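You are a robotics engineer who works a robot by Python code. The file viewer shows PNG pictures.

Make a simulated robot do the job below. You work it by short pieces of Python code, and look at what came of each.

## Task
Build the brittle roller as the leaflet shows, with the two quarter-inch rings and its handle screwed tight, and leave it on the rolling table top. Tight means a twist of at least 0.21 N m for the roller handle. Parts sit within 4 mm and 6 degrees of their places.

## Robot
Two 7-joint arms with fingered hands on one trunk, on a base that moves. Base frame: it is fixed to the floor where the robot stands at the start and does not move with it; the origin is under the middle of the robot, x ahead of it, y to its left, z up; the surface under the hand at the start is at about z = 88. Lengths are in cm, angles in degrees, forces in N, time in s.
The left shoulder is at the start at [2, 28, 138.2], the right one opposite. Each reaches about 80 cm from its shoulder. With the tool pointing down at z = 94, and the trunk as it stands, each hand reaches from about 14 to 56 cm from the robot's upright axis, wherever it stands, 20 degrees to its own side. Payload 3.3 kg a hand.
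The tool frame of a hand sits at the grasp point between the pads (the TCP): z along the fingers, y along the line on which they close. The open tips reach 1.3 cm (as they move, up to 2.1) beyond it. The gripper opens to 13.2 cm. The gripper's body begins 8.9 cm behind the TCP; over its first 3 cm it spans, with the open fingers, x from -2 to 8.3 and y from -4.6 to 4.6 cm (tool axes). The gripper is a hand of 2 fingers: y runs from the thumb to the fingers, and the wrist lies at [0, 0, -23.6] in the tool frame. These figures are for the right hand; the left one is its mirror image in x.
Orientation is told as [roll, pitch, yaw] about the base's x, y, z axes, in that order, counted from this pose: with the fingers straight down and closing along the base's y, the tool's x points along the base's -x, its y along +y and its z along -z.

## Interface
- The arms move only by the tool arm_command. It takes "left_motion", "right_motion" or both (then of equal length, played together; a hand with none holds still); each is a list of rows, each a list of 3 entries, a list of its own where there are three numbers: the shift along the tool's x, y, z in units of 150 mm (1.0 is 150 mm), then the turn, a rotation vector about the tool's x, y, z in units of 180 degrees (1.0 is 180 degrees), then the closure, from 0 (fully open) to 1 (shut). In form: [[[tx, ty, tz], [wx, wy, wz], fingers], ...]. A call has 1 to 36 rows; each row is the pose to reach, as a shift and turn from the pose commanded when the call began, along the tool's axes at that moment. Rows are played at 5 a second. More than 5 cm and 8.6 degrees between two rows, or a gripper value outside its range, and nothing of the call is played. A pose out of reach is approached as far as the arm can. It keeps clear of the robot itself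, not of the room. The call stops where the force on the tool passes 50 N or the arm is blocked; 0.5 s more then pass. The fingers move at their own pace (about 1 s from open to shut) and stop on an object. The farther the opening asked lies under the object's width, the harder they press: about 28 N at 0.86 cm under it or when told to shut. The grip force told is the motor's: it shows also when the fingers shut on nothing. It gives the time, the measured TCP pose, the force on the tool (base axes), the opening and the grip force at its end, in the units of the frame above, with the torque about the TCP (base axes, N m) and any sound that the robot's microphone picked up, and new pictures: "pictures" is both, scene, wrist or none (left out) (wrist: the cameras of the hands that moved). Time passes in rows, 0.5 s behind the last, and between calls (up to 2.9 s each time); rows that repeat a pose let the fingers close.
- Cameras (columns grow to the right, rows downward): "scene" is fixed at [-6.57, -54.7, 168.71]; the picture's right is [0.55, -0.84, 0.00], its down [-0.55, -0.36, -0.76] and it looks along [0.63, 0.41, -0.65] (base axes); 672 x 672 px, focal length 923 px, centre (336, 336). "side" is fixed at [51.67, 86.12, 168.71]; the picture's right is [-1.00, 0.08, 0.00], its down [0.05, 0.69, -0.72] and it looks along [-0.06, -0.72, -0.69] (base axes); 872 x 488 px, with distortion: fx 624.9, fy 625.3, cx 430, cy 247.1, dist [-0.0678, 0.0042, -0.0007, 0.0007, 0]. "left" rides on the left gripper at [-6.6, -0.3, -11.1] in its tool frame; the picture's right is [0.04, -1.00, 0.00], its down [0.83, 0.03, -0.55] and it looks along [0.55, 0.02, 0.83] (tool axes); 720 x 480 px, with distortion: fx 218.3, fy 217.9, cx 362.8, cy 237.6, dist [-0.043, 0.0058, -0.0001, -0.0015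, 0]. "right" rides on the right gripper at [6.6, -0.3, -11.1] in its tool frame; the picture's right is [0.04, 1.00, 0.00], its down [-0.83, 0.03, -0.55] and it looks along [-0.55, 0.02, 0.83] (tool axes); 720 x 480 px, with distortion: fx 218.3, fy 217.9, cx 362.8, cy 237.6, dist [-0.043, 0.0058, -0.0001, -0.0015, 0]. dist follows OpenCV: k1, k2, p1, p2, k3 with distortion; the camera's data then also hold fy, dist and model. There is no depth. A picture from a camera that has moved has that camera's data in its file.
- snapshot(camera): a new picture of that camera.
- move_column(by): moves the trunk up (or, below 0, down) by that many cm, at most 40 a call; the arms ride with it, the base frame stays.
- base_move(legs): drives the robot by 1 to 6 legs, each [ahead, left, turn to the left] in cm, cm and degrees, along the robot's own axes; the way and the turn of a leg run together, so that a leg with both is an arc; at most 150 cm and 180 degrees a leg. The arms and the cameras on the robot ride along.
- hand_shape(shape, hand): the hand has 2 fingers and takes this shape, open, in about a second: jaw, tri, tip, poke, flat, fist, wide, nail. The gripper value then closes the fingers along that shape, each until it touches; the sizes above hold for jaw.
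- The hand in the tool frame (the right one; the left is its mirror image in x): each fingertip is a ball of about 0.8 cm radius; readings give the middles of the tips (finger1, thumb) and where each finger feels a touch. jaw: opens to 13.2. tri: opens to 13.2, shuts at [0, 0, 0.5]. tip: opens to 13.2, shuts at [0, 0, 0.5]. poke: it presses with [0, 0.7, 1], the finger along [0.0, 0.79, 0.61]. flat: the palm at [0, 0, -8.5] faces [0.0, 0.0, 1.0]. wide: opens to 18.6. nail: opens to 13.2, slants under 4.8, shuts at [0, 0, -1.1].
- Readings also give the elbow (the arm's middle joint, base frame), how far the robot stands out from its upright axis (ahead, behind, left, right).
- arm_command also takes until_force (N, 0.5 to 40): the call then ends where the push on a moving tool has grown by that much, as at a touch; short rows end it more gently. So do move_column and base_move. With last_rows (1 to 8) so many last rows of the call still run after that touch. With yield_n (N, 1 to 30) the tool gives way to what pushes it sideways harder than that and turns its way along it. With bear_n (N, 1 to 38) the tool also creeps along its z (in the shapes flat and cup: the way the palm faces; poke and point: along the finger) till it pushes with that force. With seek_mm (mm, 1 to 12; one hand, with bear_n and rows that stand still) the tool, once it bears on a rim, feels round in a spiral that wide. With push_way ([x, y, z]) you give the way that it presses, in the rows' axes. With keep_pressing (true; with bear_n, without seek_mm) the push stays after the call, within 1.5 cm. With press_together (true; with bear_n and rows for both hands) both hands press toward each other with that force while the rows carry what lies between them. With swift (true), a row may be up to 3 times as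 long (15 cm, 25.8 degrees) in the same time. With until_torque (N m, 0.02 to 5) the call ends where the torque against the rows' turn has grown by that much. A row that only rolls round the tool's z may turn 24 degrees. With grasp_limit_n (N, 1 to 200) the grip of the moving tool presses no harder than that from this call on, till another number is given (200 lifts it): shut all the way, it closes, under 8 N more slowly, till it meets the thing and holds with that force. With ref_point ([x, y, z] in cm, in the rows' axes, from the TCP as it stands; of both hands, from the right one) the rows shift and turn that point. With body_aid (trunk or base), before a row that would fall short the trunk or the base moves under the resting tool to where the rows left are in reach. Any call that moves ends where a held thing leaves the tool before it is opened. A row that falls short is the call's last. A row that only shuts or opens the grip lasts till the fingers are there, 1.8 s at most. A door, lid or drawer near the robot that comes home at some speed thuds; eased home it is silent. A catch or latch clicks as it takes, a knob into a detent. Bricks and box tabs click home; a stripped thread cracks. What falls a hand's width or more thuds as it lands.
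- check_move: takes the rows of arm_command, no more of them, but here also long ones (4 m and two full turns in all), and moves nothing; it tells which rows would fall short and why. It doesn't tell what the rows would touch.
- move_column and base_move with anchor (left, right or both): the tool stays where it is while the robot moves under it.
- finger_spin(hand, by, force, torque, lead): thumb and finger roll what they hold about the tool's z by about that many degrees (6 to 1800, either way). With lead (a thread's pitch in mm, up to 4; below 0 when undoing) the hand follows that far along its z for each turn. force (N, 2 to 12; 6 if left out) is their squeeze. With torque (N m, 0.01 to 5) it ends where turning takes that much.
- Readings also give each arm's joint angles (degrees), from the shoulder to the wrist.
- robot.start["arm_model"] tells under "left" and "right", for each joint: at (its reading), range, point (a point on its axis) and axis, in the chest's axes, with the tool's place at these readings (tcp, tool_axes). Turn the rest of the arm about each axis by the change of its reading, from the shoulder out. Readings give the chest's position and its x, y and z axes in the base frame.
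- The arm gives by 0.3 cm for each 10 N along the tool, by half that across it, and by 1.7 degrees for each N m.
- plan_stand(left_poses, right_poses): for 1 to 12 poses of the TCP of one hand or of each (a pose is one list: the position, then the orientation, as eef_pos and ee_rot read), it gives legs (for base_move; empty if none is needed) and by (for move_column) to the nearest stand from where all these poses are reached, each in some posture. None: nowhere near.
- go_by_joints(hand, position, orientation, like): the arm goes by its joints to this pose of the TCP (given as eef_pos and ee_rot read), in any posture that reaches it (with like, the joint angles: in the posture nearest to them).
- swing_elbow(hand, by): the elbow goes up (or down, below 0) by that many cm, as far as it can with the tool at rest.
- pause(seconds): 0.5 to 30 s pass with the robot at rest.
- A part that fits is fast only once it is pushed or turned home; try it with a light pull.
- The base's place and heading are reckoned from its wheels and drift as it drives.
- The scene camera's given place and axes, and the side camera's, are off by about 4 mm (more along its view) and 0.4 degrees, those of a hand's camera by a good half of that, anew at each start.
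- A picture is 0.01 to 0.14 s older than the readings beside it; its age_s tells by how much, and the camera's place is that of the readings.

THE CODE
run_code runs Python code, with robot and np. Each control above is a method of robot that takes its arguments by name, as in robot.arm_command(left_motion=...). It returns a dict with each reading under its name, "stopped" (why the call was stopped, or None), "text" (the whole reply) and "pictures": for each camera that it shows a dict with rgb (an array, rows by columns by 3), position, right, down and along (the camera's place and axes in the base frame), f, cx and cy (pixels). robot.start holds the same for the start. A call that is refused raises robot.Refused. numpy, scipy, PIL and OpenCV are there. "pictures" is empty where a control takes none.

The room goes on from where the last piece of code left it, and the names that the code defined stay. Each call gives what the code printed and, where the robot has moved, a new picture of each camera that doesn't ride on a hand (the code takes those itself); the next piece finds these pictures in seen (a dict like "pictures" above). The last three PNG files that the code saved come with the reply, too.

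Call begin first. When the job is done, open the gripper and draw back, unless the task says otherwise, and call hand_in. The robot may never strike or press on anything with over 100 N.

Request:
begin()

```text
The code runs in /workdir/runs/start0.
time_s: 0.0
left_eef_pos: [38.22, 33.45, 112.23]
left_ee_rot: [0.0, 0.0, -0.1]
left_contact_force: [0.3, 0.0, 0.8]
left_ft_torque: [0.01, 0.02, 0.01]
left_grip_width: 13.2
left_grasp_force: 0.1
left_shape: jaw
left_fingertips: [[-0.01, 7.41, 0.55], [-0.01, -7.51, 0.53]]
left_joint angles: [109.2, 46.3, -107.0, 104.5, -83.8, 11.8, -123.1]
left_elbow: [23.31, 46.97, 144.47]
right_eef_pos: [40.71, -4.86, 128.71]
right_ee_rot: [-0.1, 0.1, 0.1]
right_contact_force: [0.1, 0.7, 1.0]
right_ft_torque: [0.0, 0.0, 0.02]
right_grip_width: 13.2
right_grasp_force: 0.1
right_shape: jaw
right_fingertips: [[0.09, 7.41, 0.51], [0.03, -7.39, 0.45]]
right_joint angles: [137.7, -12.1, -125.5, 67.8, -65.7, 59.7, 77.9]
right_elbow: [22.01, -19.53, 157.66]
trunk travel left (down, up): [-66.2, 9.8]
robot x, y, heading: [-0.15, 0.33, -0.1]
stands out: [47.4, 28.0, 54.4, 34.0]
chest position: [0.55, 0.29, 138.16]
chest axes: [[1.0, 0.0, -0.0053], [0.0, 1.0, -0.0017], [0.0053, 0.0017, 1.0]]
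at 0 s; pictures: scene, side
```

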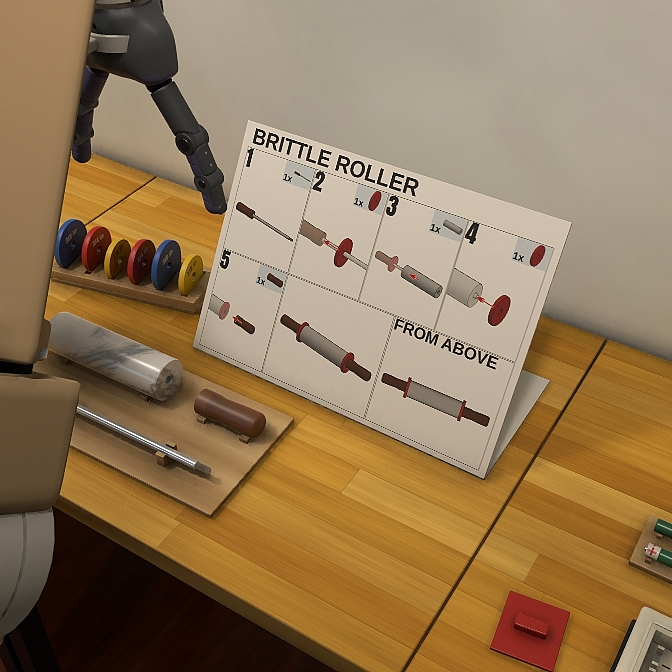

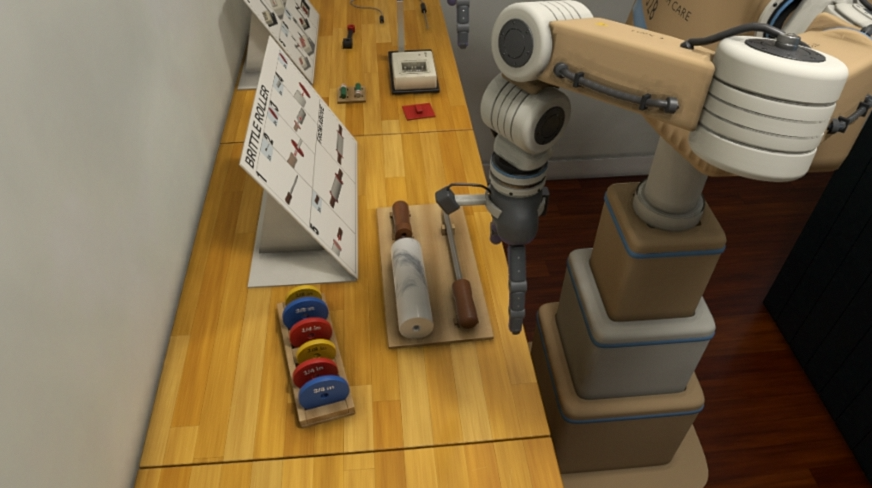

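```python
import numpy as np, cv2, json, time
from PIL import Image
print(robot.start.keys())
print(robot.start['arm_model'])
def save(p,name,scale=1,crop=None):
    im=p['rgb'] if isinstance(p,dict) else p
    if crop is not None:
        x0,y0,x1,y1=crop; im=im[y0:y1,x0:x1]
    if scale!=1: im=cv2.resize(im,None,fx=scale,fy=scale,interpolation=cv2.INTER_CUBIC)
    Image.fromarray(im).save(name)
r=robot.snapshot(camera='left'); print(r.keys()); print({k:v for k,v in r['pictures']['left'].items() if k!='rgb'})
L0=r['pictures']['left']; save(L0,'l.png',2)
r=robot.snapshot(camera='right'); R0=r['pictures']['right']; save(R0,'r.png',2)
S0=robot.start['pictures']['scene']; D0=robot.start['pictures']['side']
save(S0,'s.png',3,(180,110,580,490))
```

```text
dict_keys(['stopped', 'text', 'time_s', 'left_eef_pos', 'left_ee_rot', 'left_contact_force', 'left_ft_torque', 'left_grip_width', 'left_grasp_force', 'left_shape', 'left_fingertips', 'left_joint angles', 'left_elbow', 'right_eef_pos', 'right_ee_rot', 'right_contact_force', 'right_ft_torque', 'right_grip_width', 'right_grasp_force', 'right_shape', 'right_fingertips', 'right_joint angles', 'right_elbow', 'trunk travel left (down, up)', 'robot x, y, heading', 'stands out', 'chest position', 'chest axes', 'pictures', 'arm_model'])
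{'left': {'at': [109.22, 46.28, -107.02, 104.5, -83.8, 11.77, -123.06], 'range': [[-66.0, 170.0], [-23.0, 147.0], [-147.0, 147.0], [2.0, 144.0], [-84.0, 84.0], [-115.0, 115.0], [-172.0, 172.0]], 'point': [[1.48, 21.18, 0.13], [1.48, 27.79, 0.14], [7.18, 34.1, 2.16], [22.58, 46.96, 6.74], [36.03, 32.22, 5.29], [37.29, 33.02, -1.63], [37.34, 33.04, -7.13]], 'axis': [[0.0, -1.0, -0.0017], [-0.3327, -0.0016, 0.943], [-0.6517, -0.7224, -0.2311], [0.1187, 0.2039, -0.9718], [-0.8186, -0.5338, -0.212], [-0.5459, 0.8379, -0.002], [-0.0079, -0.0027, 1.0]], 'slides': [False, False, False, False, False, False, False], 'tcp': [37.48, 33.09, -25.26], 'tool_axes': [[-1.0, -0.0004, -0.0079], [-0.0005, 1.0, 0.0027], [0.0079, 0.0027, -1.0]]}, 'right': {'at': [137.74, -12.11, -125.5, 67.84, -65.68, 59.68, 77.87], 'range': [[-66.0, 170.0], [-23.0, 147.0], [-147.0, 147.0], [2.0, 144.0], [-84.0, 84.0], [-115.0, 115.0], [-172.0, 172.0]], 'point': [[1.48, -21.65, 0.06], [1.48, -28.25, 0.05], [7.2, -26.43, 6.39], [21.45, -19.92, 19.75], [33.53, -4.06, 18.19], [39.53, -5.33, 14.66], [39.57, -5.32, 9.16]], 'axis': [[0.0, -1.0, -0.0017], [0.7426, 0.0011, -0.6697], [0.6548, 0.2086, 0.7264], [-0.6861, 0.5671, 0.4557], [0.4869, -0.1074, 0.8668], [0.2099, 0.9777, 0.0032], [0.0076, 0.0017, -1.0]], 'slides': [False, False, False, False, False, False, False], 'tcp': [39.71, -5.29, -8.97], 'tool_axes': [[-1.0, -0.0003, -0.0076], [-0.0003, 1.0, 0.0017], [0.0076, 0.0017, -1.0]]}}
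dict_keys(['stopped', 'text', 'taken', 'pictures'])
{'position': array([ 44.99,  33.11, 123.26]), 'right': array([-4.060e-02, -9.992e-01,  5.000e-04]), 'down': array([-0.8317,  0.0341,  0.5542]), 'along': array([-0.5538,  0.0221, -0.8324]), 'f': 218.3, 'cx': 362.8, 'cy': 237.6, 'fy': 217.9, 'dist': array([-0.043 ,  0.0058, -0.0001, -0.0015,  0.    ]), 'model': 'radial', 'age_s': 0.032}
at 0 s; pictures: l.png, r.png, s.png
```

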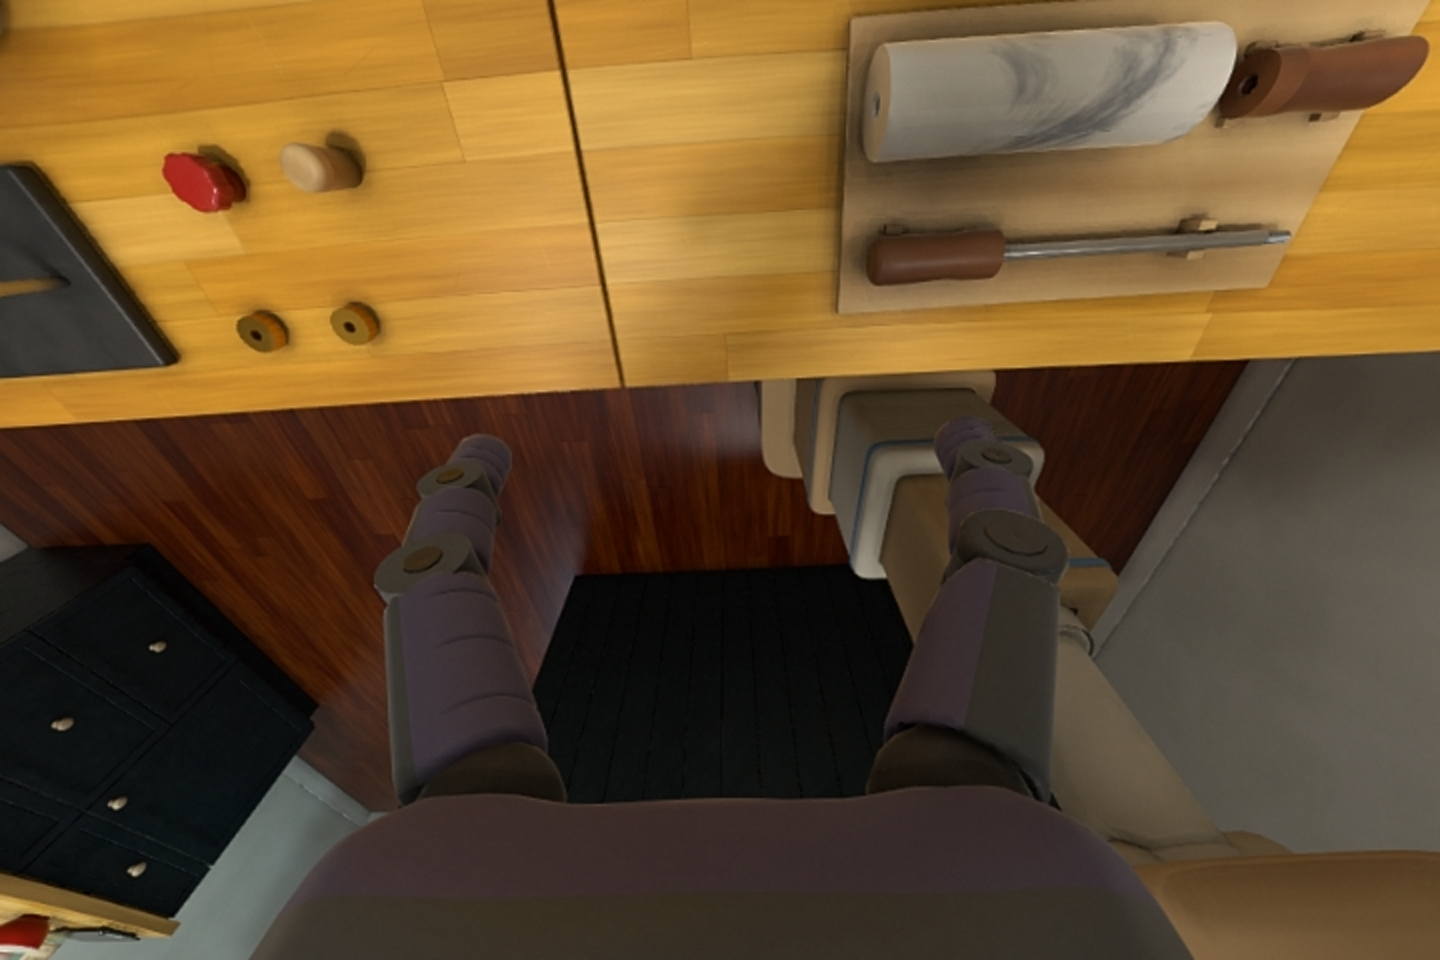

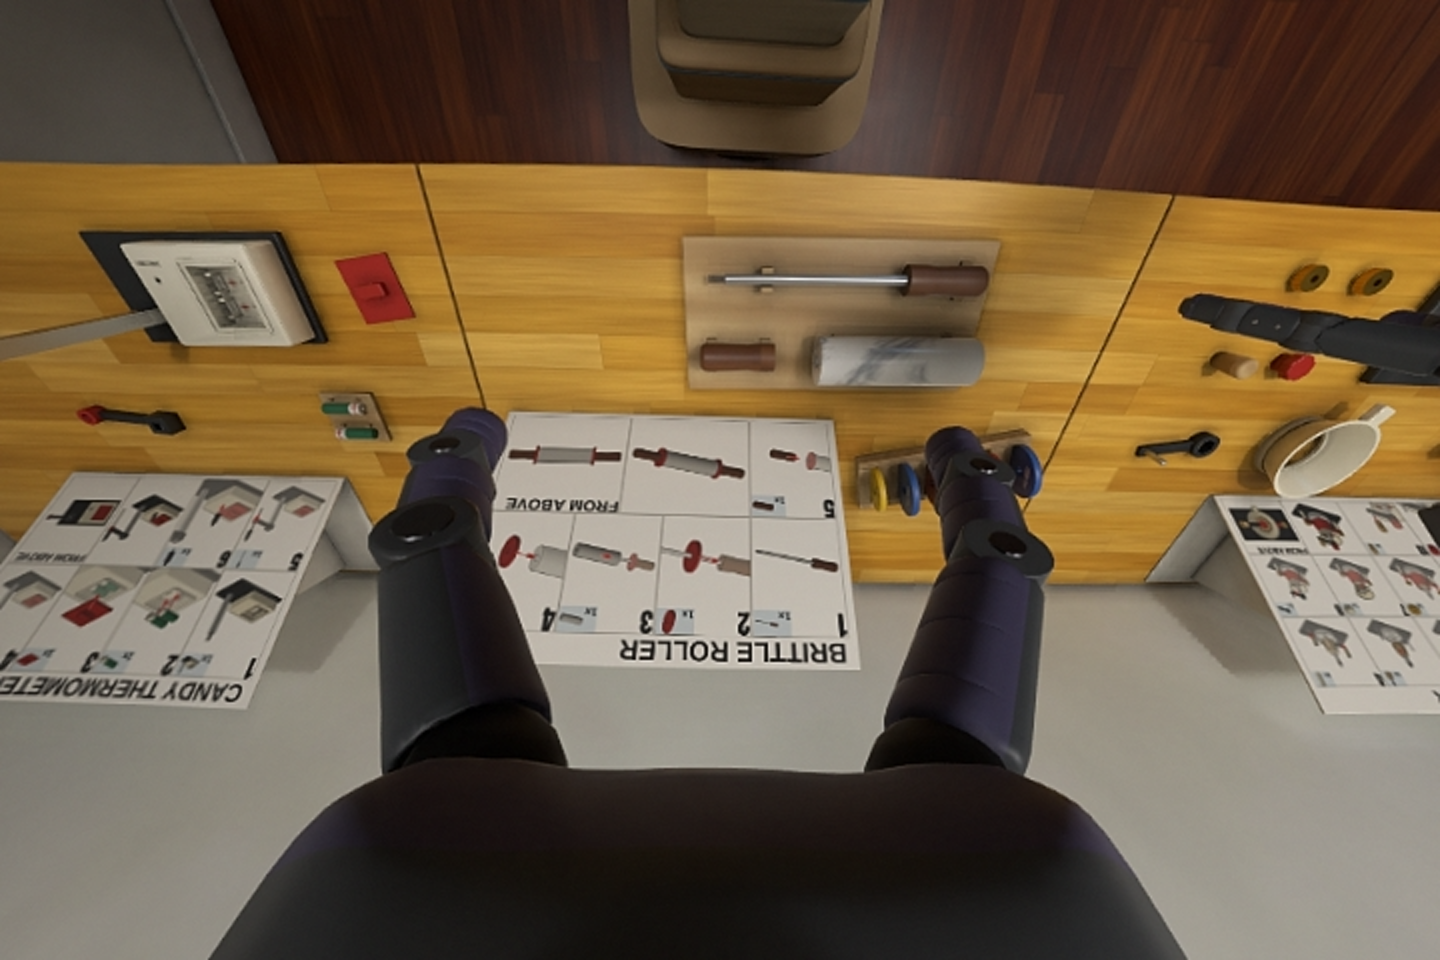

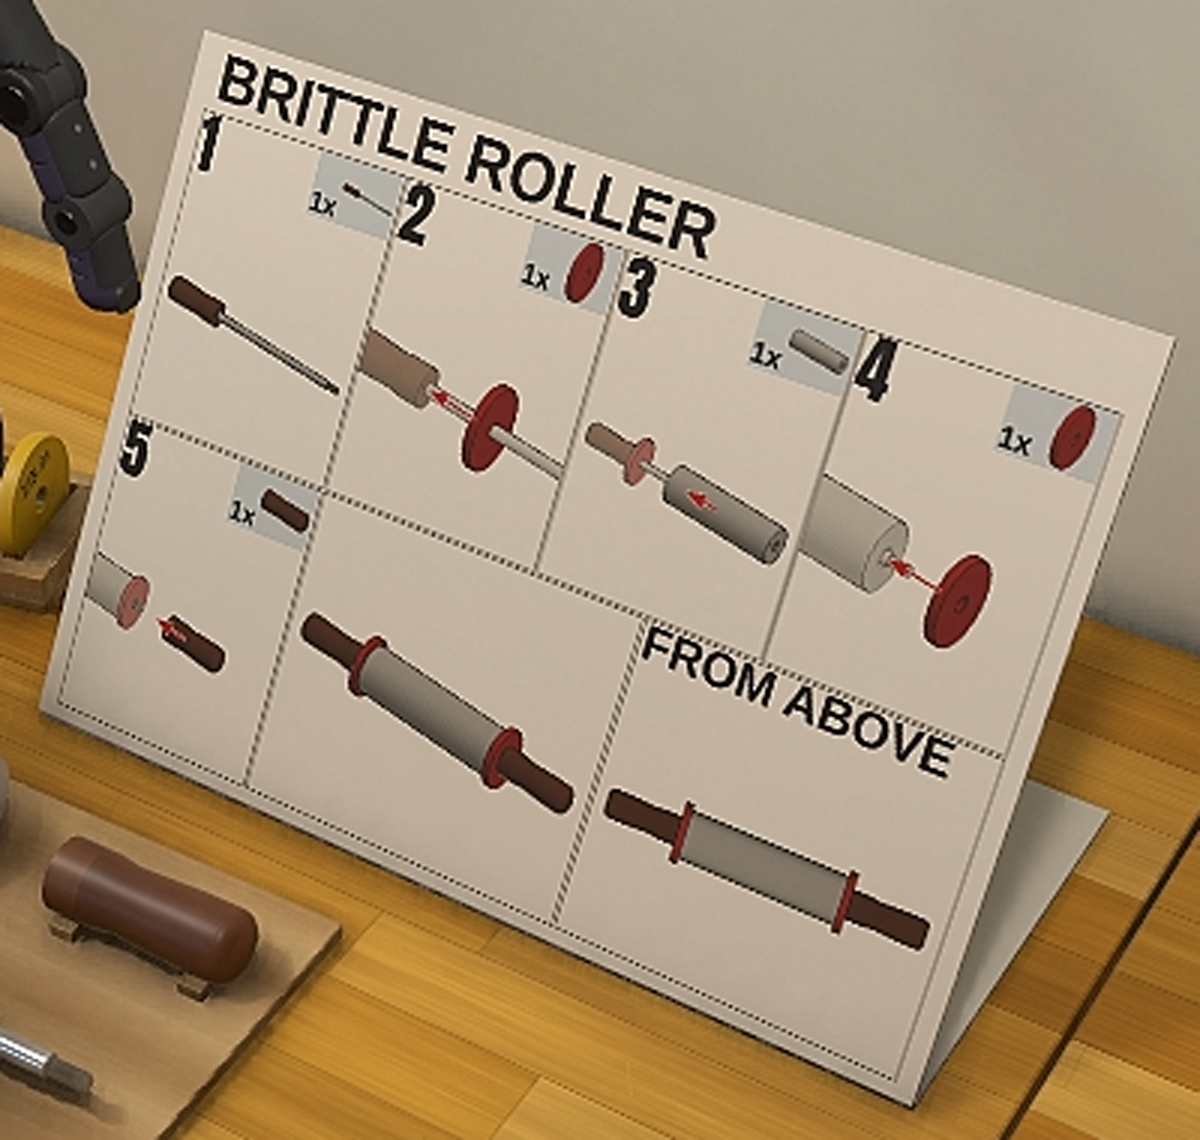

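```python
save(D0,'a.png',6,(250,270,400,440))
save(D0,'b.png',5,(350,180,530,360))
save(S0,'c.png',4,(30,200,310,520))
for k in ['scene','side']: print({kk:v for kk,v in robot.start['pictures'][k].items() if kk!='rgb'})
print({k:v for k,v in R0.items() if k!='rgb'})
```

```text
{'position': array([ -6.57, -54.7 , 168.71]), 'right': array([ 0.5457, -0.838 ,  0.    ]), 'down': array([-0.5482, -0.357 , -0.7563]), 'along': array([ 0.6338,  0.4127, -0.6542]), 'f': 923.2, 'cx': 336.0, 'cy': 336.0, 'age_s': 0.09}
{'position': array([ 51.67,  86.12, 168.71]), 'right': array([-0.997 ,  0.0772,  0.    ]), 'down': array([ 0.0536,  0.6921, -0.7198]), 'along': array([-0.0556, -0.7177, -0.6942]), 'f': 624.9, 'cx': 430.0, 'cy': 247.1, 'fy': 625.3, 'dist': array([-0.0678,  0.0042, -0.0007,  0.0007,  0.    ]), 'model': 'radial', 'age_s': 0.063}
{'position': array([ 34.15,  -5.14, 139.85]), 'right': array([-0.0411,  0.9992, -0.0016]), 'down': array([0.8334, 0.0352, 0.5515]), 'along': array([ 0.551 ,  0.0213, -0.8342]), 'f': 218.3, 'cx': 362.8, 'cy': 237.6, 'fy': 217.9, 'dist': array([-0.043 ,  0.0058, -0.0001, -0.0015,  0.    ]), 'model': 'radial', 'age_s': 0.03}
at 0 s; pictures: a.png, b.png, c.png
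```

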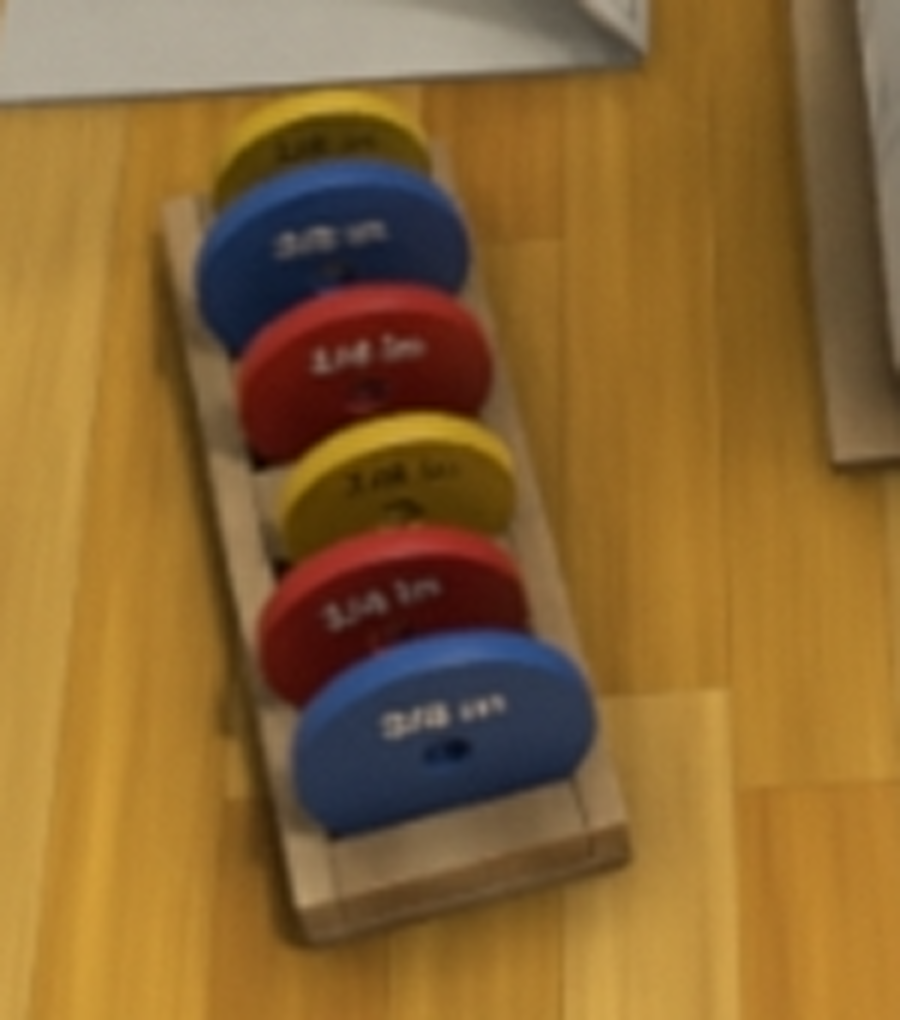

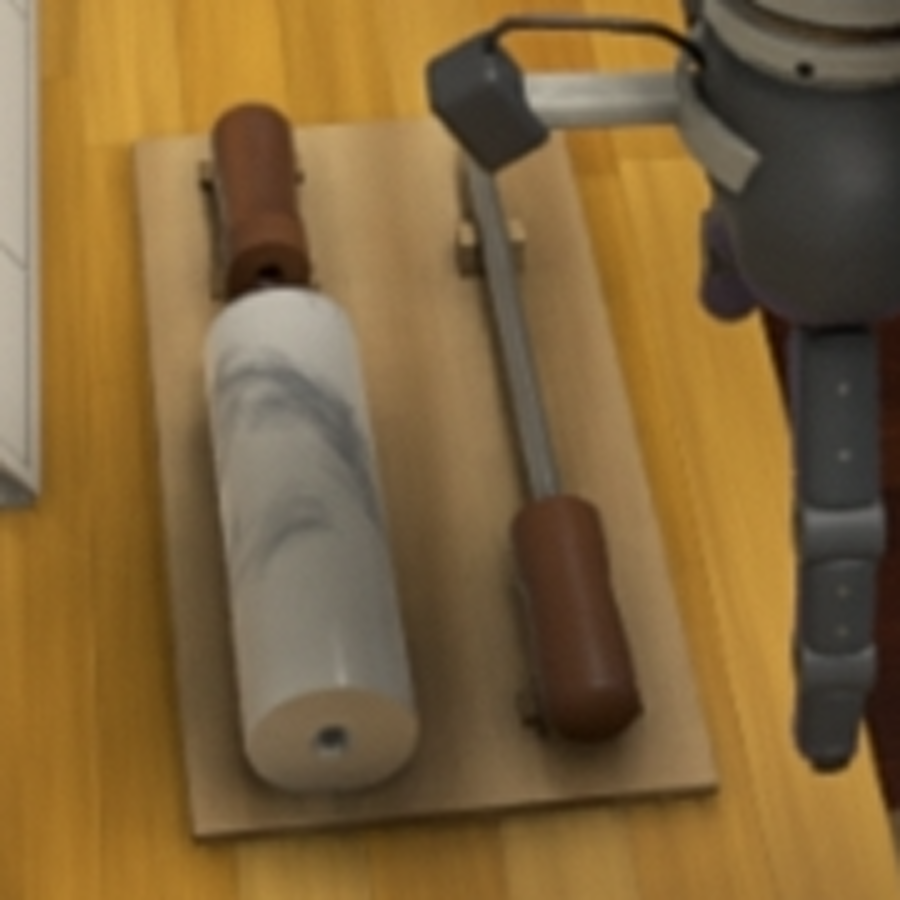

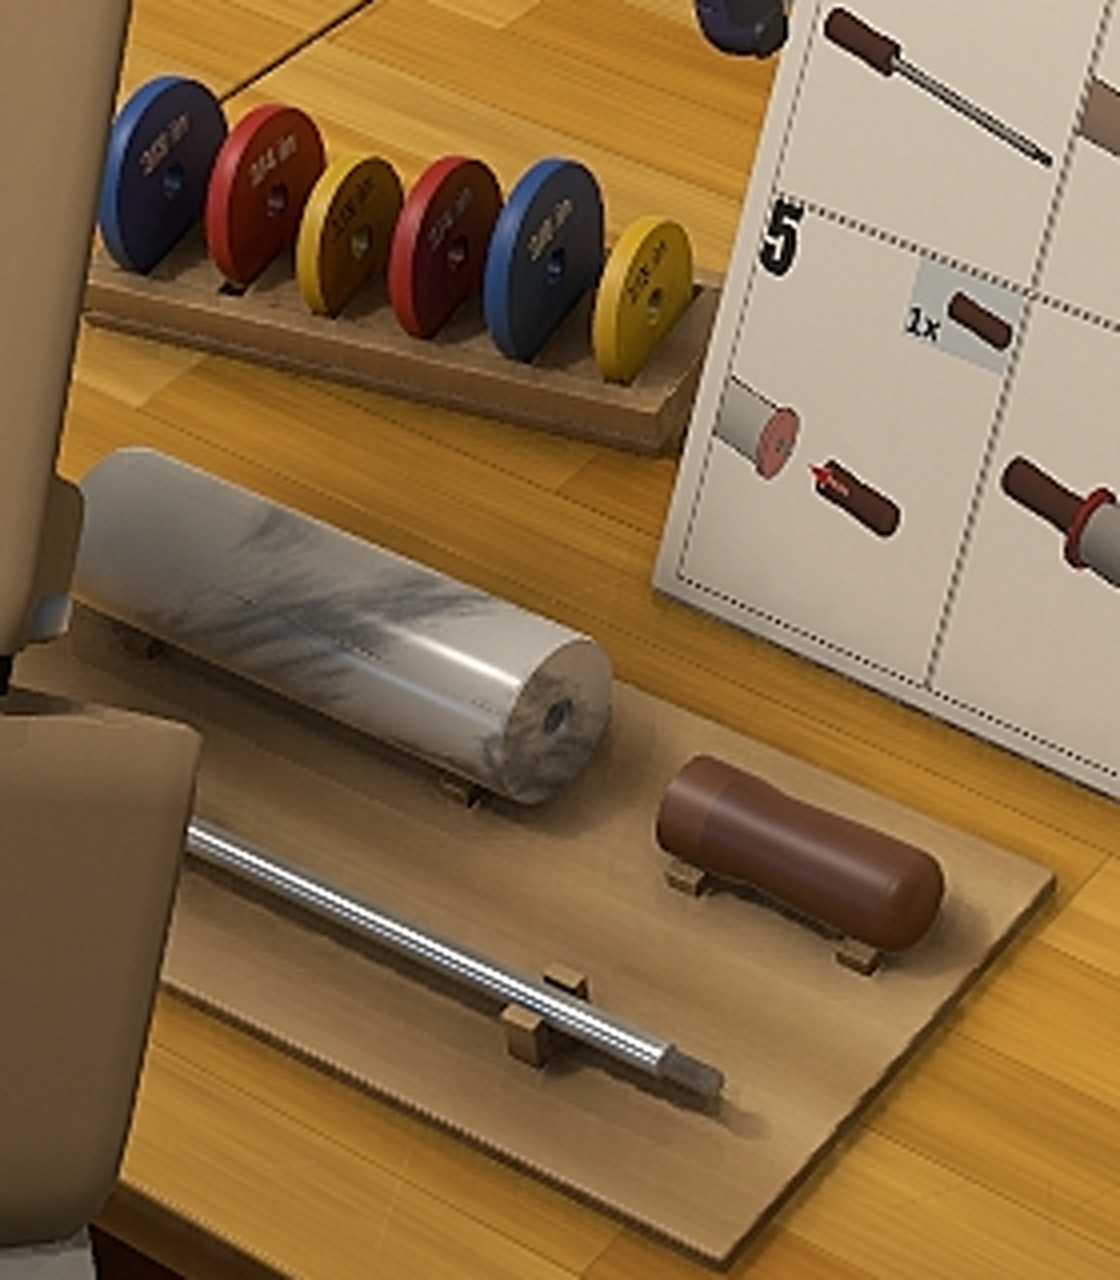

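```python
from scipy.spatial.transform import Rotation as Rot
np.set_printoptions(precision=2,suppress=True,linewidth=150)
def camR(p): return np.array([p['right'],p['down'],p['along']],float)
def camK(p): return np.array([[p['f'],0,p['cx']],[0,p.get('fy',p['f']),p['cy']],[0,0,1.]])
def camD(p): return np.array(p.get('dist',np.zeros(5)),float)
def proj(p,X):
    X=np.asarray(X,float); c=(X-p['position'])@camR(p).T
    x=c[...,0]/c[...,2]; y=c[...,1]/c[...,2]; k1,k2,p1,p2,k3=camD(p); r2=x*x+y*y
    g=1+k1*r2+k2*r2**2+k3*r2**3
    xd=x*g+2*p1*x*y+p2*(r2+2*x*x); yd=y*g+p1*(r2+2*y*y)+2*p2*x*y
    return np.stack([p['f']*xd+p['cx'],p.get('fy',p['f'])*yd+p['cy']],-1)
def ray(p,uv):
    n=cv2.undistortPointsIter(np.array(uv,float).reshape(1,1,2),camK(p),camD(p),None,None,(cv2.TERM_CRITERIA_COUNT,50,0)).ravel()
    d=np.array([n[0],n[1],1])@camR(p); return d/np.linalg.norm(d)
def onz(p,uv,z):
    d=ray(p,uv); return p['position']+d*(z-p['position'][2])/d[2]
def tri(*obs):
    A=np.zeros((3,3));b=np.zeros(3)
    for p,uv in obs:
        d=ray(p,uv);M=np.eye(3)-np.outer(d,d);A+=M;b+=M@p['position']
    X=np.linalg.solve(A,b); return X,[np.round(proj(p,X)-uv,1) for p,uv in obs]
def topview(p,z,x0,x1,y0,y1,s=10,grid=5):
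    xs=np.arange(x1,x0,-1/s); ys=np.arange(y1,y0,-1/s)
    X=np.stack(np.broadcast_arrays(xs[:,None],ys[None,:],z),-1)
    uv=proj(p,X).astype(np.float32)
    im=cv2.remap(p['rgb'],uv[...,0],uv[...,1],cv2.INTER_CUBIC)
    if grid:
        ov=im.copy()
        for x in np.arange(np.ceil(x0/grid)*grid,x1,grid):
            v=int(round((x1-x)*s)); cv2.line(ov,(0,v),(im.shape[1],v),(0,255,255),1); cv2.putText(im,'%g'%x,(2,v-2),0,0.45,(255,255,255),1)
        for y in np.arange(np.ceil(y0/grid)*grid,y1,grid):
            u=int(round((y1-y)*s)); cv2.line(ov,(u,0),(u,im.shape[0]),(0,255,255),1); cv2.putText(im,'%g'%y,(u+2,12),0,0.45,(255,255,255),1)
        im=cv2.addWeighted(im,0.75,ov,0.25,0)
    return im
save(topview(R0,88,25,95,-55,55,12),'a.png')
save(topview(D0,88,25,95,-55,55,12),'b.png')
# tray corners
print(tri((S0,(212,515)),(R0,(341.5,118.5))))
print(tri((S0,(293.5,419)),(R0,(344.5,194)),(D0,(377,209))))
print(tri((D0,(493,337)),(R0,(499.5,120.5)),(L0,(419.5,156))))
print('tip',tri((S0,(210,471)),(R0,(354,139)),(L0,(644,118))))
print('barrel hole +y',tri((D0,(416,327.5)),(L0,(438.5,52))))
print('leaflet corner',tri((S0,(484.5,478)),(R0,(255,206))))
```

```text
(array([38.37, -9.46, 89.35]), [array([-0.7,  0.2]), array([-0.2,  0.3])])
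(array([55.04, -8.56, 88.78]), [array([0.3, 2.4]), array([ 1.4, -0.2]), array([-1. , -1.5])])
(array([36.73, 24.43, 88.01]), [array([-0.5,  0.2]), array([ 1. , -1.4]), array([ 0.8, -1.3])])
tip (array([41.93, -6.44, 90.65]), [array([-0.8,  3.1]), array([ 1.4, -0.1]), array([ 4.6, -2.3])])
barrel hole +y (array([49.04, 24.2 , 91.38]), [array([0.3, 0.1]), array([ 0.2, -0.5])])
leaflet corner (array([ 58.99, -31.74,  89.4 ]), [array([-0.2,  0.2]), array([-0.1,  0.1])])
at 0 s; pictures: a.png, b.png
```

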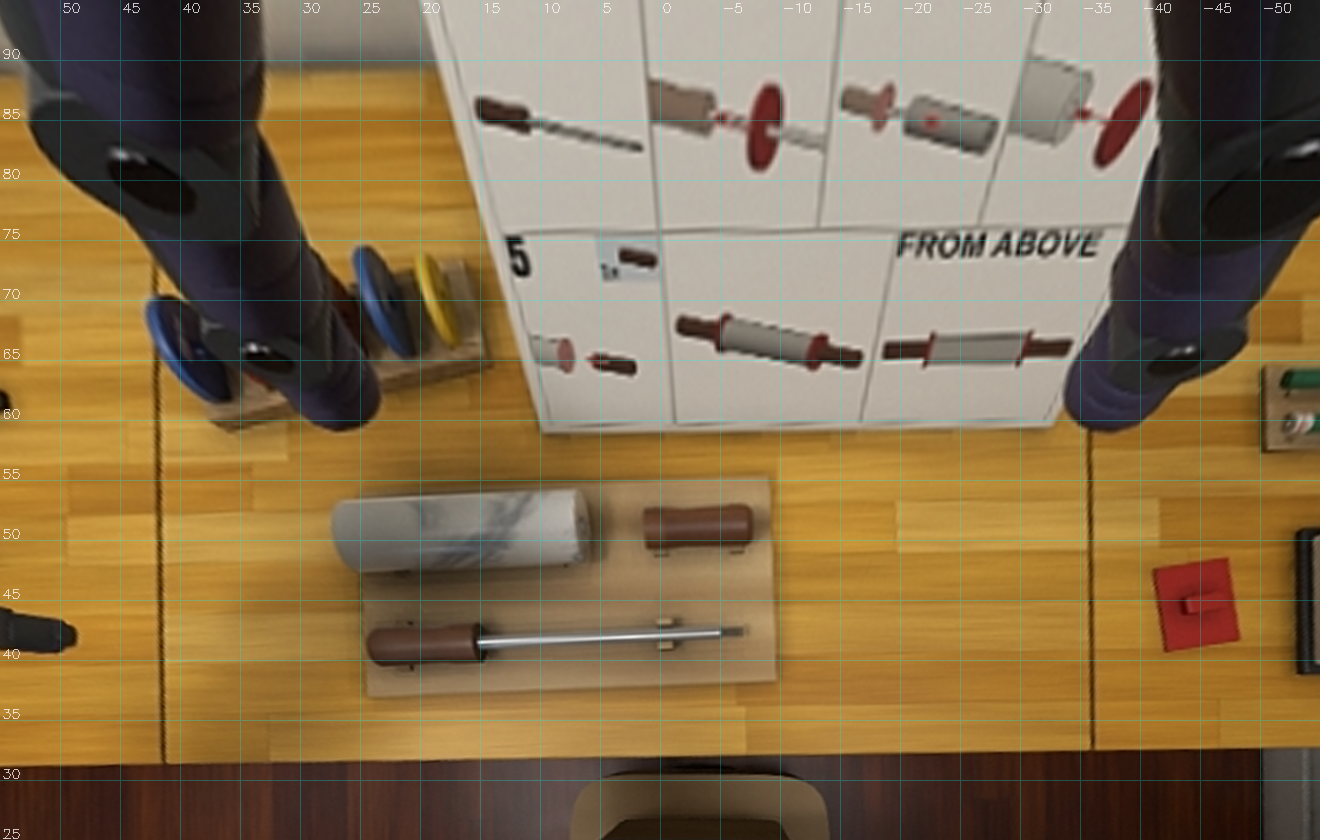

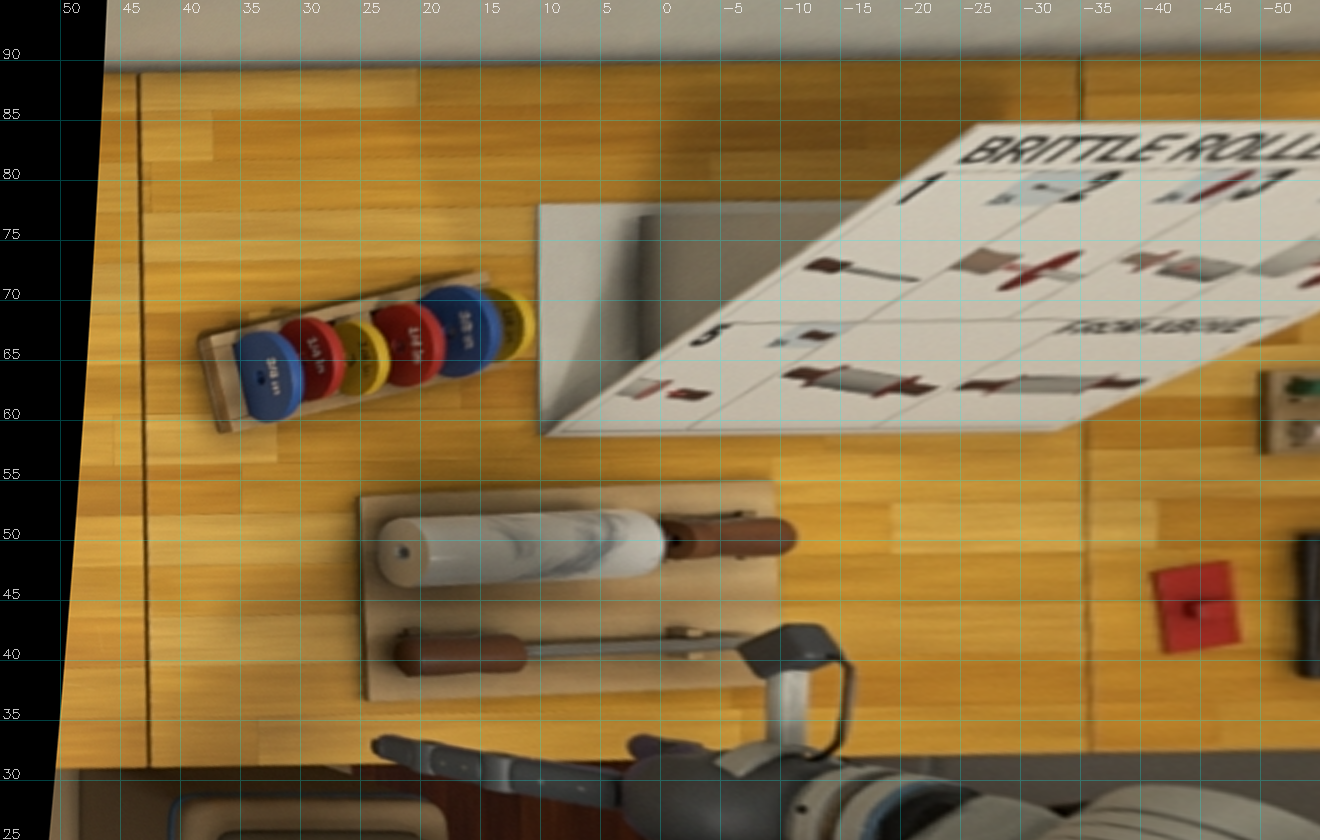

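```python
from scipy.optimize import least_squares
AM=robot.start['arm_model']; ST=dict(robot.start)
R00=np.diag([-1.,1,-1])
def rpy2R(r): return Rot.from_euler('xyz',r,degrees=True).as_matrix()@R00
def R2rpy(R): return Rot.from_matrix(R@R00.T).as_euler('xyz',degrees=True)
def rotv(a,deg): a=np.asarray(a,float); return Rot.from_rotvec(a/np.linalg.norm(a)*np.radians(deg)).as_matrix()
def fk(h,q,chest=None,full=False):
    m=AM[h]; R=np.eye(3); t=np.zeros(3); pts=[]
    for i in range(7):
        p=np.array(m['point'][i]); pts.append(R@p+t)
        Ri=rotv(m['axis'][i],q[i]-m['at'][i]); t=t+R@(p-Ri@p); R=R@Ri
    P=R@np.array(m['tcp'])+t; Rt=R@np.array(m['tool_axes']).T
    if chest is None: chest=(np.array(ST['chest position']),np.array(ST['chest axes']).T)
    c,C=chest
    if full: return c+C@P,C@Rt,[c+C@p for p in pts]
    return c+C@P,C@Rt
def ik(h,P,R,chest=None,q0=None,n=6,seed=0):
    rg=np.array(AM[h]['range']); mid=rg.mean(1); half=(rg[:,1]-rg[:,0])/2; rs=np.random.RandomState(seed); out=[]
    def f(q):
        p,r=fk(h,q,chest); return np.r_[p-P,Rot.from_matrix(r@R.T).as_rotvec()*30,0.15*((q-mid)/half)**3]
    for k in range(n):
        s=np.clip(q0,rg[:,0]+.1,rg[:,1]-.1) if (q0 is not None and k==0) else mid+half*rs.uniform(-.8,.8,7)
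        o=least_squares(f,s,bounds=(rg[:,0],rg[:,1]),x_scale=30,max_nfev=40)
        e=np.linalg.norm(o.fun[:6]); out.append((e,np.min(half-abs(o.x-mid)),o.x))
    out.sort(key=lambda a:(a[0]>0.15,-a[1] if a[0]<=0.15 else a[0])); return out
for h in ['left','right']:
    p,R,pts=fk(h,ST[h+'_joint angles'],full=True); print(p,R2rpy(R),np.array(pts), np.linalg.norm(pts[1]-pts[3]),np.linalg.norm(pts[3]-pts[5]))
def Rzx(z,cam,h):
    # tool z direction and direction of the camera side
    z=np.array(z,float);z/=np.linalg.norm(z); c=np.array(cam,float); c-=z*(c@z); c/=np.linalg.norm(c)
    x=c if h=='right' else -c
    return np.array([x,np.cross(z,x),z]).T
def dirv(az,dn=0): a=np.radians(az);d=np.radians(dn); return np.array([np.cos(a)*np.cos(d),np.sin(a)*np.cos(d),-np.sin(d)])
t=time.time()
print(ik('left',np.array([63,32,92.]),Rzx([0,0,-1],[0,1,0],'left'),(np.array([8,0,125.]),np.eye(3)))[:2],time.time()-t)
print(robot.plan_stand(left_poses=[[63,32,92,0,0,104]]))
```

```text
[ 37.88  33.33 112.64] [ 0.02 -0.12  0.  ] [[  2.03  21.47 138.25]
 [  2.03  28.08 138.24]
 [  7.74  34.4  140.22]
 [ 23.16  47.27 144.69]
 [ 36.61  32.53 143.2 ]
 [ 37.83  33.32 136.27]
 [ 37.85  33.32 130.77]] 29.262281200568218 21.926461524493426
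[ 40.22  -5.02 128.98] [ 0.03 -0.09 -0.06] [[  2.03 -21.36 138.25]
 [  2.03 -27.96 138.25]
 [  7.79 -26.13 144.55]
 [ 22.12 -19.6  157.82]
 [ 34.2   -3.75 156.17]
 [ 40.18  -5.03 152.61]
 [ 40.18  -5.02 147.11]] 29.26271047838668 23.782112542248512
[(np.float64(0.003727091931693719), np.float64(20.569157084006257), array([ 69.11,  -0.17,  -1.72,  22.57,  41.05, -92.51, 139.73])), (np.float64(0.001773326209826211), np.float64(20.450468973937383), array([ 69.17,  -0.18,  -1.66,  22.45,  41.1 , -92.43, 139.67]))] 0.55629563331604
{'stopped': None, 'text': 'legs: [[15.0, 0.0, 0.0], [0.0, 0.0, -15.0]]\nby: 0.0', 'legs': [[15.0, 0.0, 0.0], [0.0, 0.0, -15.0]], 'by': 0.0, 'pictures': {}}
at 0 s; pictures: scene, side
```

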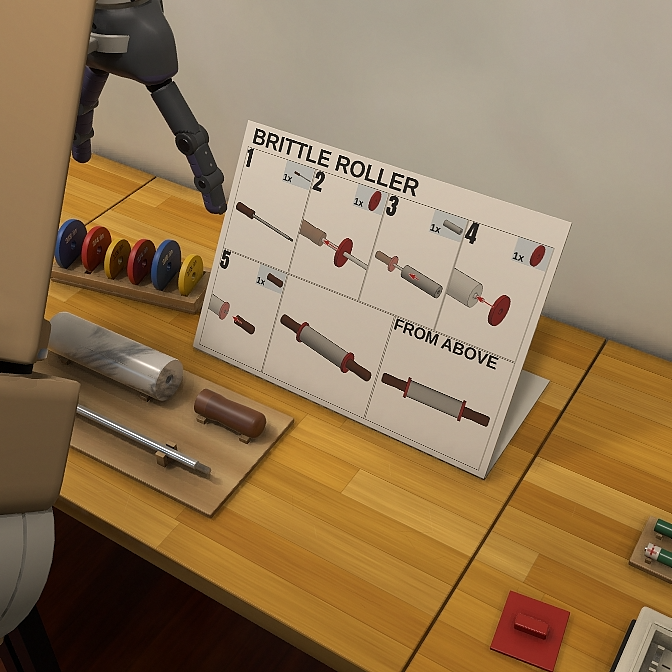

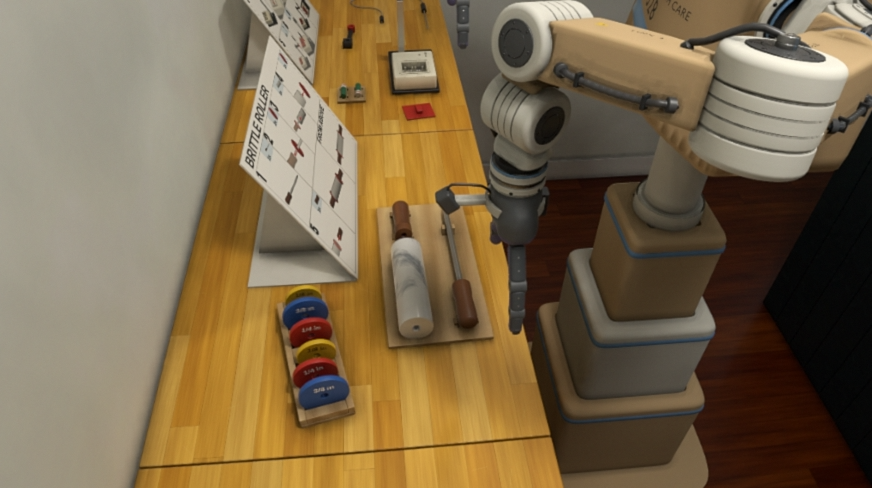

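```python
G={'left':0.0,'right':0.0}
def upd(r):
    for k,v in r.items():
        if k not in('pictures','text'): ST[k]=v
    return r
def pose(h): return np.array(ST[h+'_eef_pos'],float),rpy2R(ST[h+'_ee_rot'])
def chest(): return (np.array(ST['chest position']),np.array(ST['chest axes']).T)
def show(h,r=None):
    print(h,'pos',ST[h+'_eef_pos'],'rot',ST[h+'_ee_rot'],'F',ST[h+'_contact_force'],'T',ST[h+'_ft_torque'],'w',ST[h+'_grip_width'],'gf',ST[h+'_grasp_force'],'q',ST[h+'_joint angles'],'el',ST[h+'_elbow'], '' if r is None or not r['stopped'] else 'STOPPED: '+str(r['stopped']))
def extra(r):
    for l in r['text'].split('\n'):
        if not any(l.startswith(k) for k in ['time_s','left_','right_','trunk travel','robot x','stands out','chest ']) and l.strip(): print('   |',l)
def mkrows(h,wps,step=3.0,ang=6.0,grip=None,ease=True,n=None):
    P0,R0_=pose(h); g=G[h] if grip is None else grip; rows=[]; Pa,Ra=P0,R0_
    for P,R in wps:
        P=Pa if P is None else np.array(P,float); R=Ra if R is None else R
        rv=Rot.from_matrix(Ra.T@R).as_rotvec(); d=np.linalg.norm(P-Pa); a=np.degrees(np.linalg.norm(rv))
        N=n or max(1,int(np.ceil(max(d/step,a/ang)*(1.3 if ease else 1))))
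        for i in range(1,N+1):
            s=i/N
            if ease: s=0.5*s+0.5*(0.5-0.5*np.cos(np.pi*s))
            Pi=Pa+(P-Pa)*s; Ri=Ra@Rot.from_rotvec(rv*s).as_matrix()
            rows.append((Pi,Ri))
        Pa,Ra=P,R
    return rows,g
def enc(P0,R0_,rows,g): return [[(R0_.T@(P-P0)/15).tolist(),(Rot.from_matrix(R0_.T@R).as_rotvec()/np.pi).tolist(),float(g)] for P,R in rows]
def path(h,wps,step=3.0,ang=6.0,grip=None,ease=True,hold=0,quiet=False,**kw):
    rows,g=mkrows(h,wps,step,ang,grip,ease); rows+= [rows[-1]]*hold; P0,R0_=pose(h); G[h]=g
    while rows:
        part,rows=rows[:36],rows[36:]
        r=upd(robot.arm_command(**{h+'_motion':enc(P0,R0_,part,g)},**kw)); P0,R0_=part[-1]
        if not quiet or r['stopped']: extra(r)
        if r['stopped']: break
    if not quiet: show(h,r)
    return r
def move(h,P=None,R=None,**kw): return path(h,[(P,R)],**kw)
def rel(h,d,**kw): return move(h,pose(h)[0]+np.array(d,float),None,**kw)
def check(h,wps):
    rows,g=mkrows(h,wps,8,15,None,False); P0,R0_=pose(h)
    r=robot.check_move(**{h+'_motion':enc(P0,R0_,rows[:36],g)}); print(len(rows),r['text']); return r
def grip(h,g,n=3,**kw):
    G[h]=g; r=upd(robot.arm_command(**{h+'_motion':[[[0,0,0],[0,0,0],float(g)]]*n},**kw)); extra(r); show(h,r); print('   tips',ST[h+'_fingertips']); return r
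def snap(c): return robot.snapshot(camera=c)['pictures'][c]
check('right',[([24,-42,104],rpy2R([0,0,0]))])
check('right',[([26,-40,125],rpy2R([0,0,0])),([22,-44,104],rpy2R([0,0,0]))])
```

```text
6 every row is in reach
right fingertips at the last pose, as now bent (base frame): [[23.8, -34.7, 103.5], [23.8, -49.5, 103.5]]
8 every row is in reach
right fingertips at the last pose, as now bent (base frame): [[21.8, -36.7, 103.5], [21.8, -51.5, 103.5]]
at 0 s; pictures: scene, side
```

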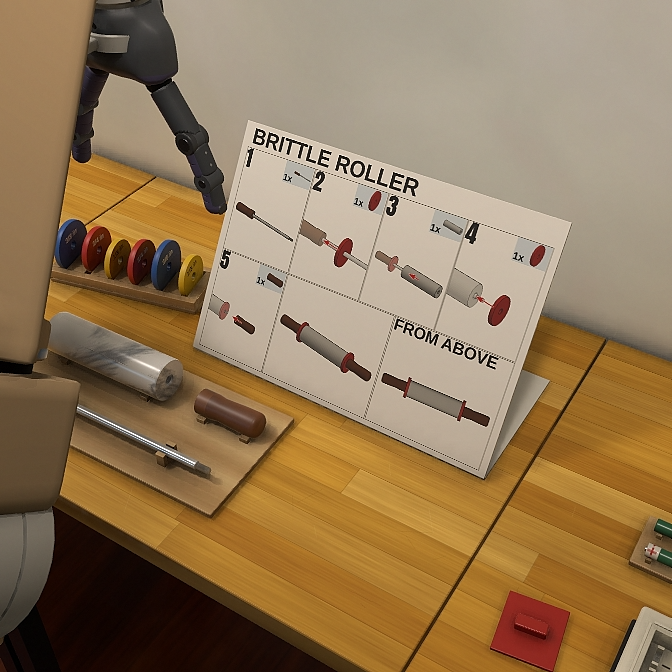

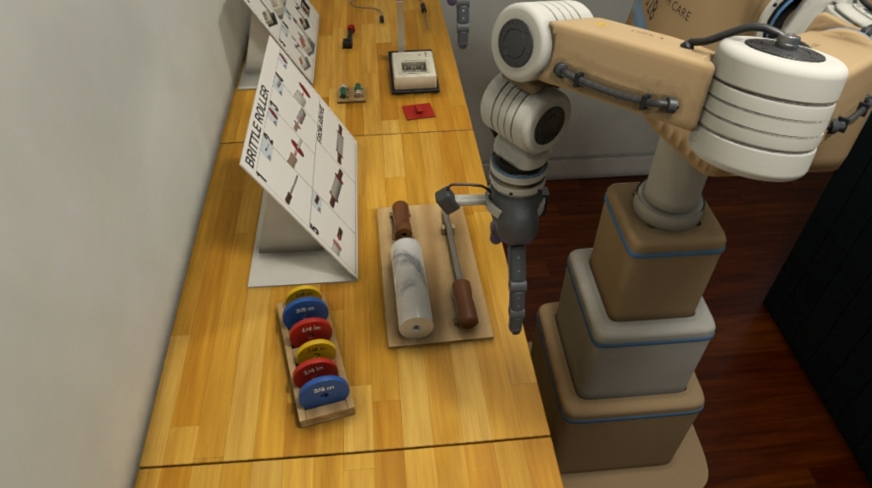

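```python
move('right',[38,-18,112],rpy2R([0,0,0]))
R1=snap('right'); save(R1,'a.png',2)
move('right',[23,-34,100],rpy2R([0,0,15]))
R2=snap('right'); save(R2,'b.png',2)
```

```text
| right joints allow a turn about the tool's z of: [90.0, -260.0]
right pos [37.79, -18.13, 111.97] rot [-0.1, 0.1, 0.1] F [-0.1, -0.7, 0.2] T [0.0, 0.01, -0.01] w 13.2 gf 0.1 q [120.3, 17.2, -124.7, 106.6, -58.3, 20.7, 86.3] el [27.76, -34.36, 151.35] 
   | right joints allow a turn about the tool's z of: [110.0, -230.0]
right pos [22.99, -33.87, 100.09] rot [0.3, -0.2, 14.9] F [0.9, 0.0, 0.1] T [-0.03, -0.01, 0.01] w 13.2 gf 0.0 q [96.5, 59.9, -124.6, 136.3, -66.4, -18.3, 56.7] el [18.66, -52.16, 138.67]
at 6 s; pictures: scene, side, a.png, b.png
```

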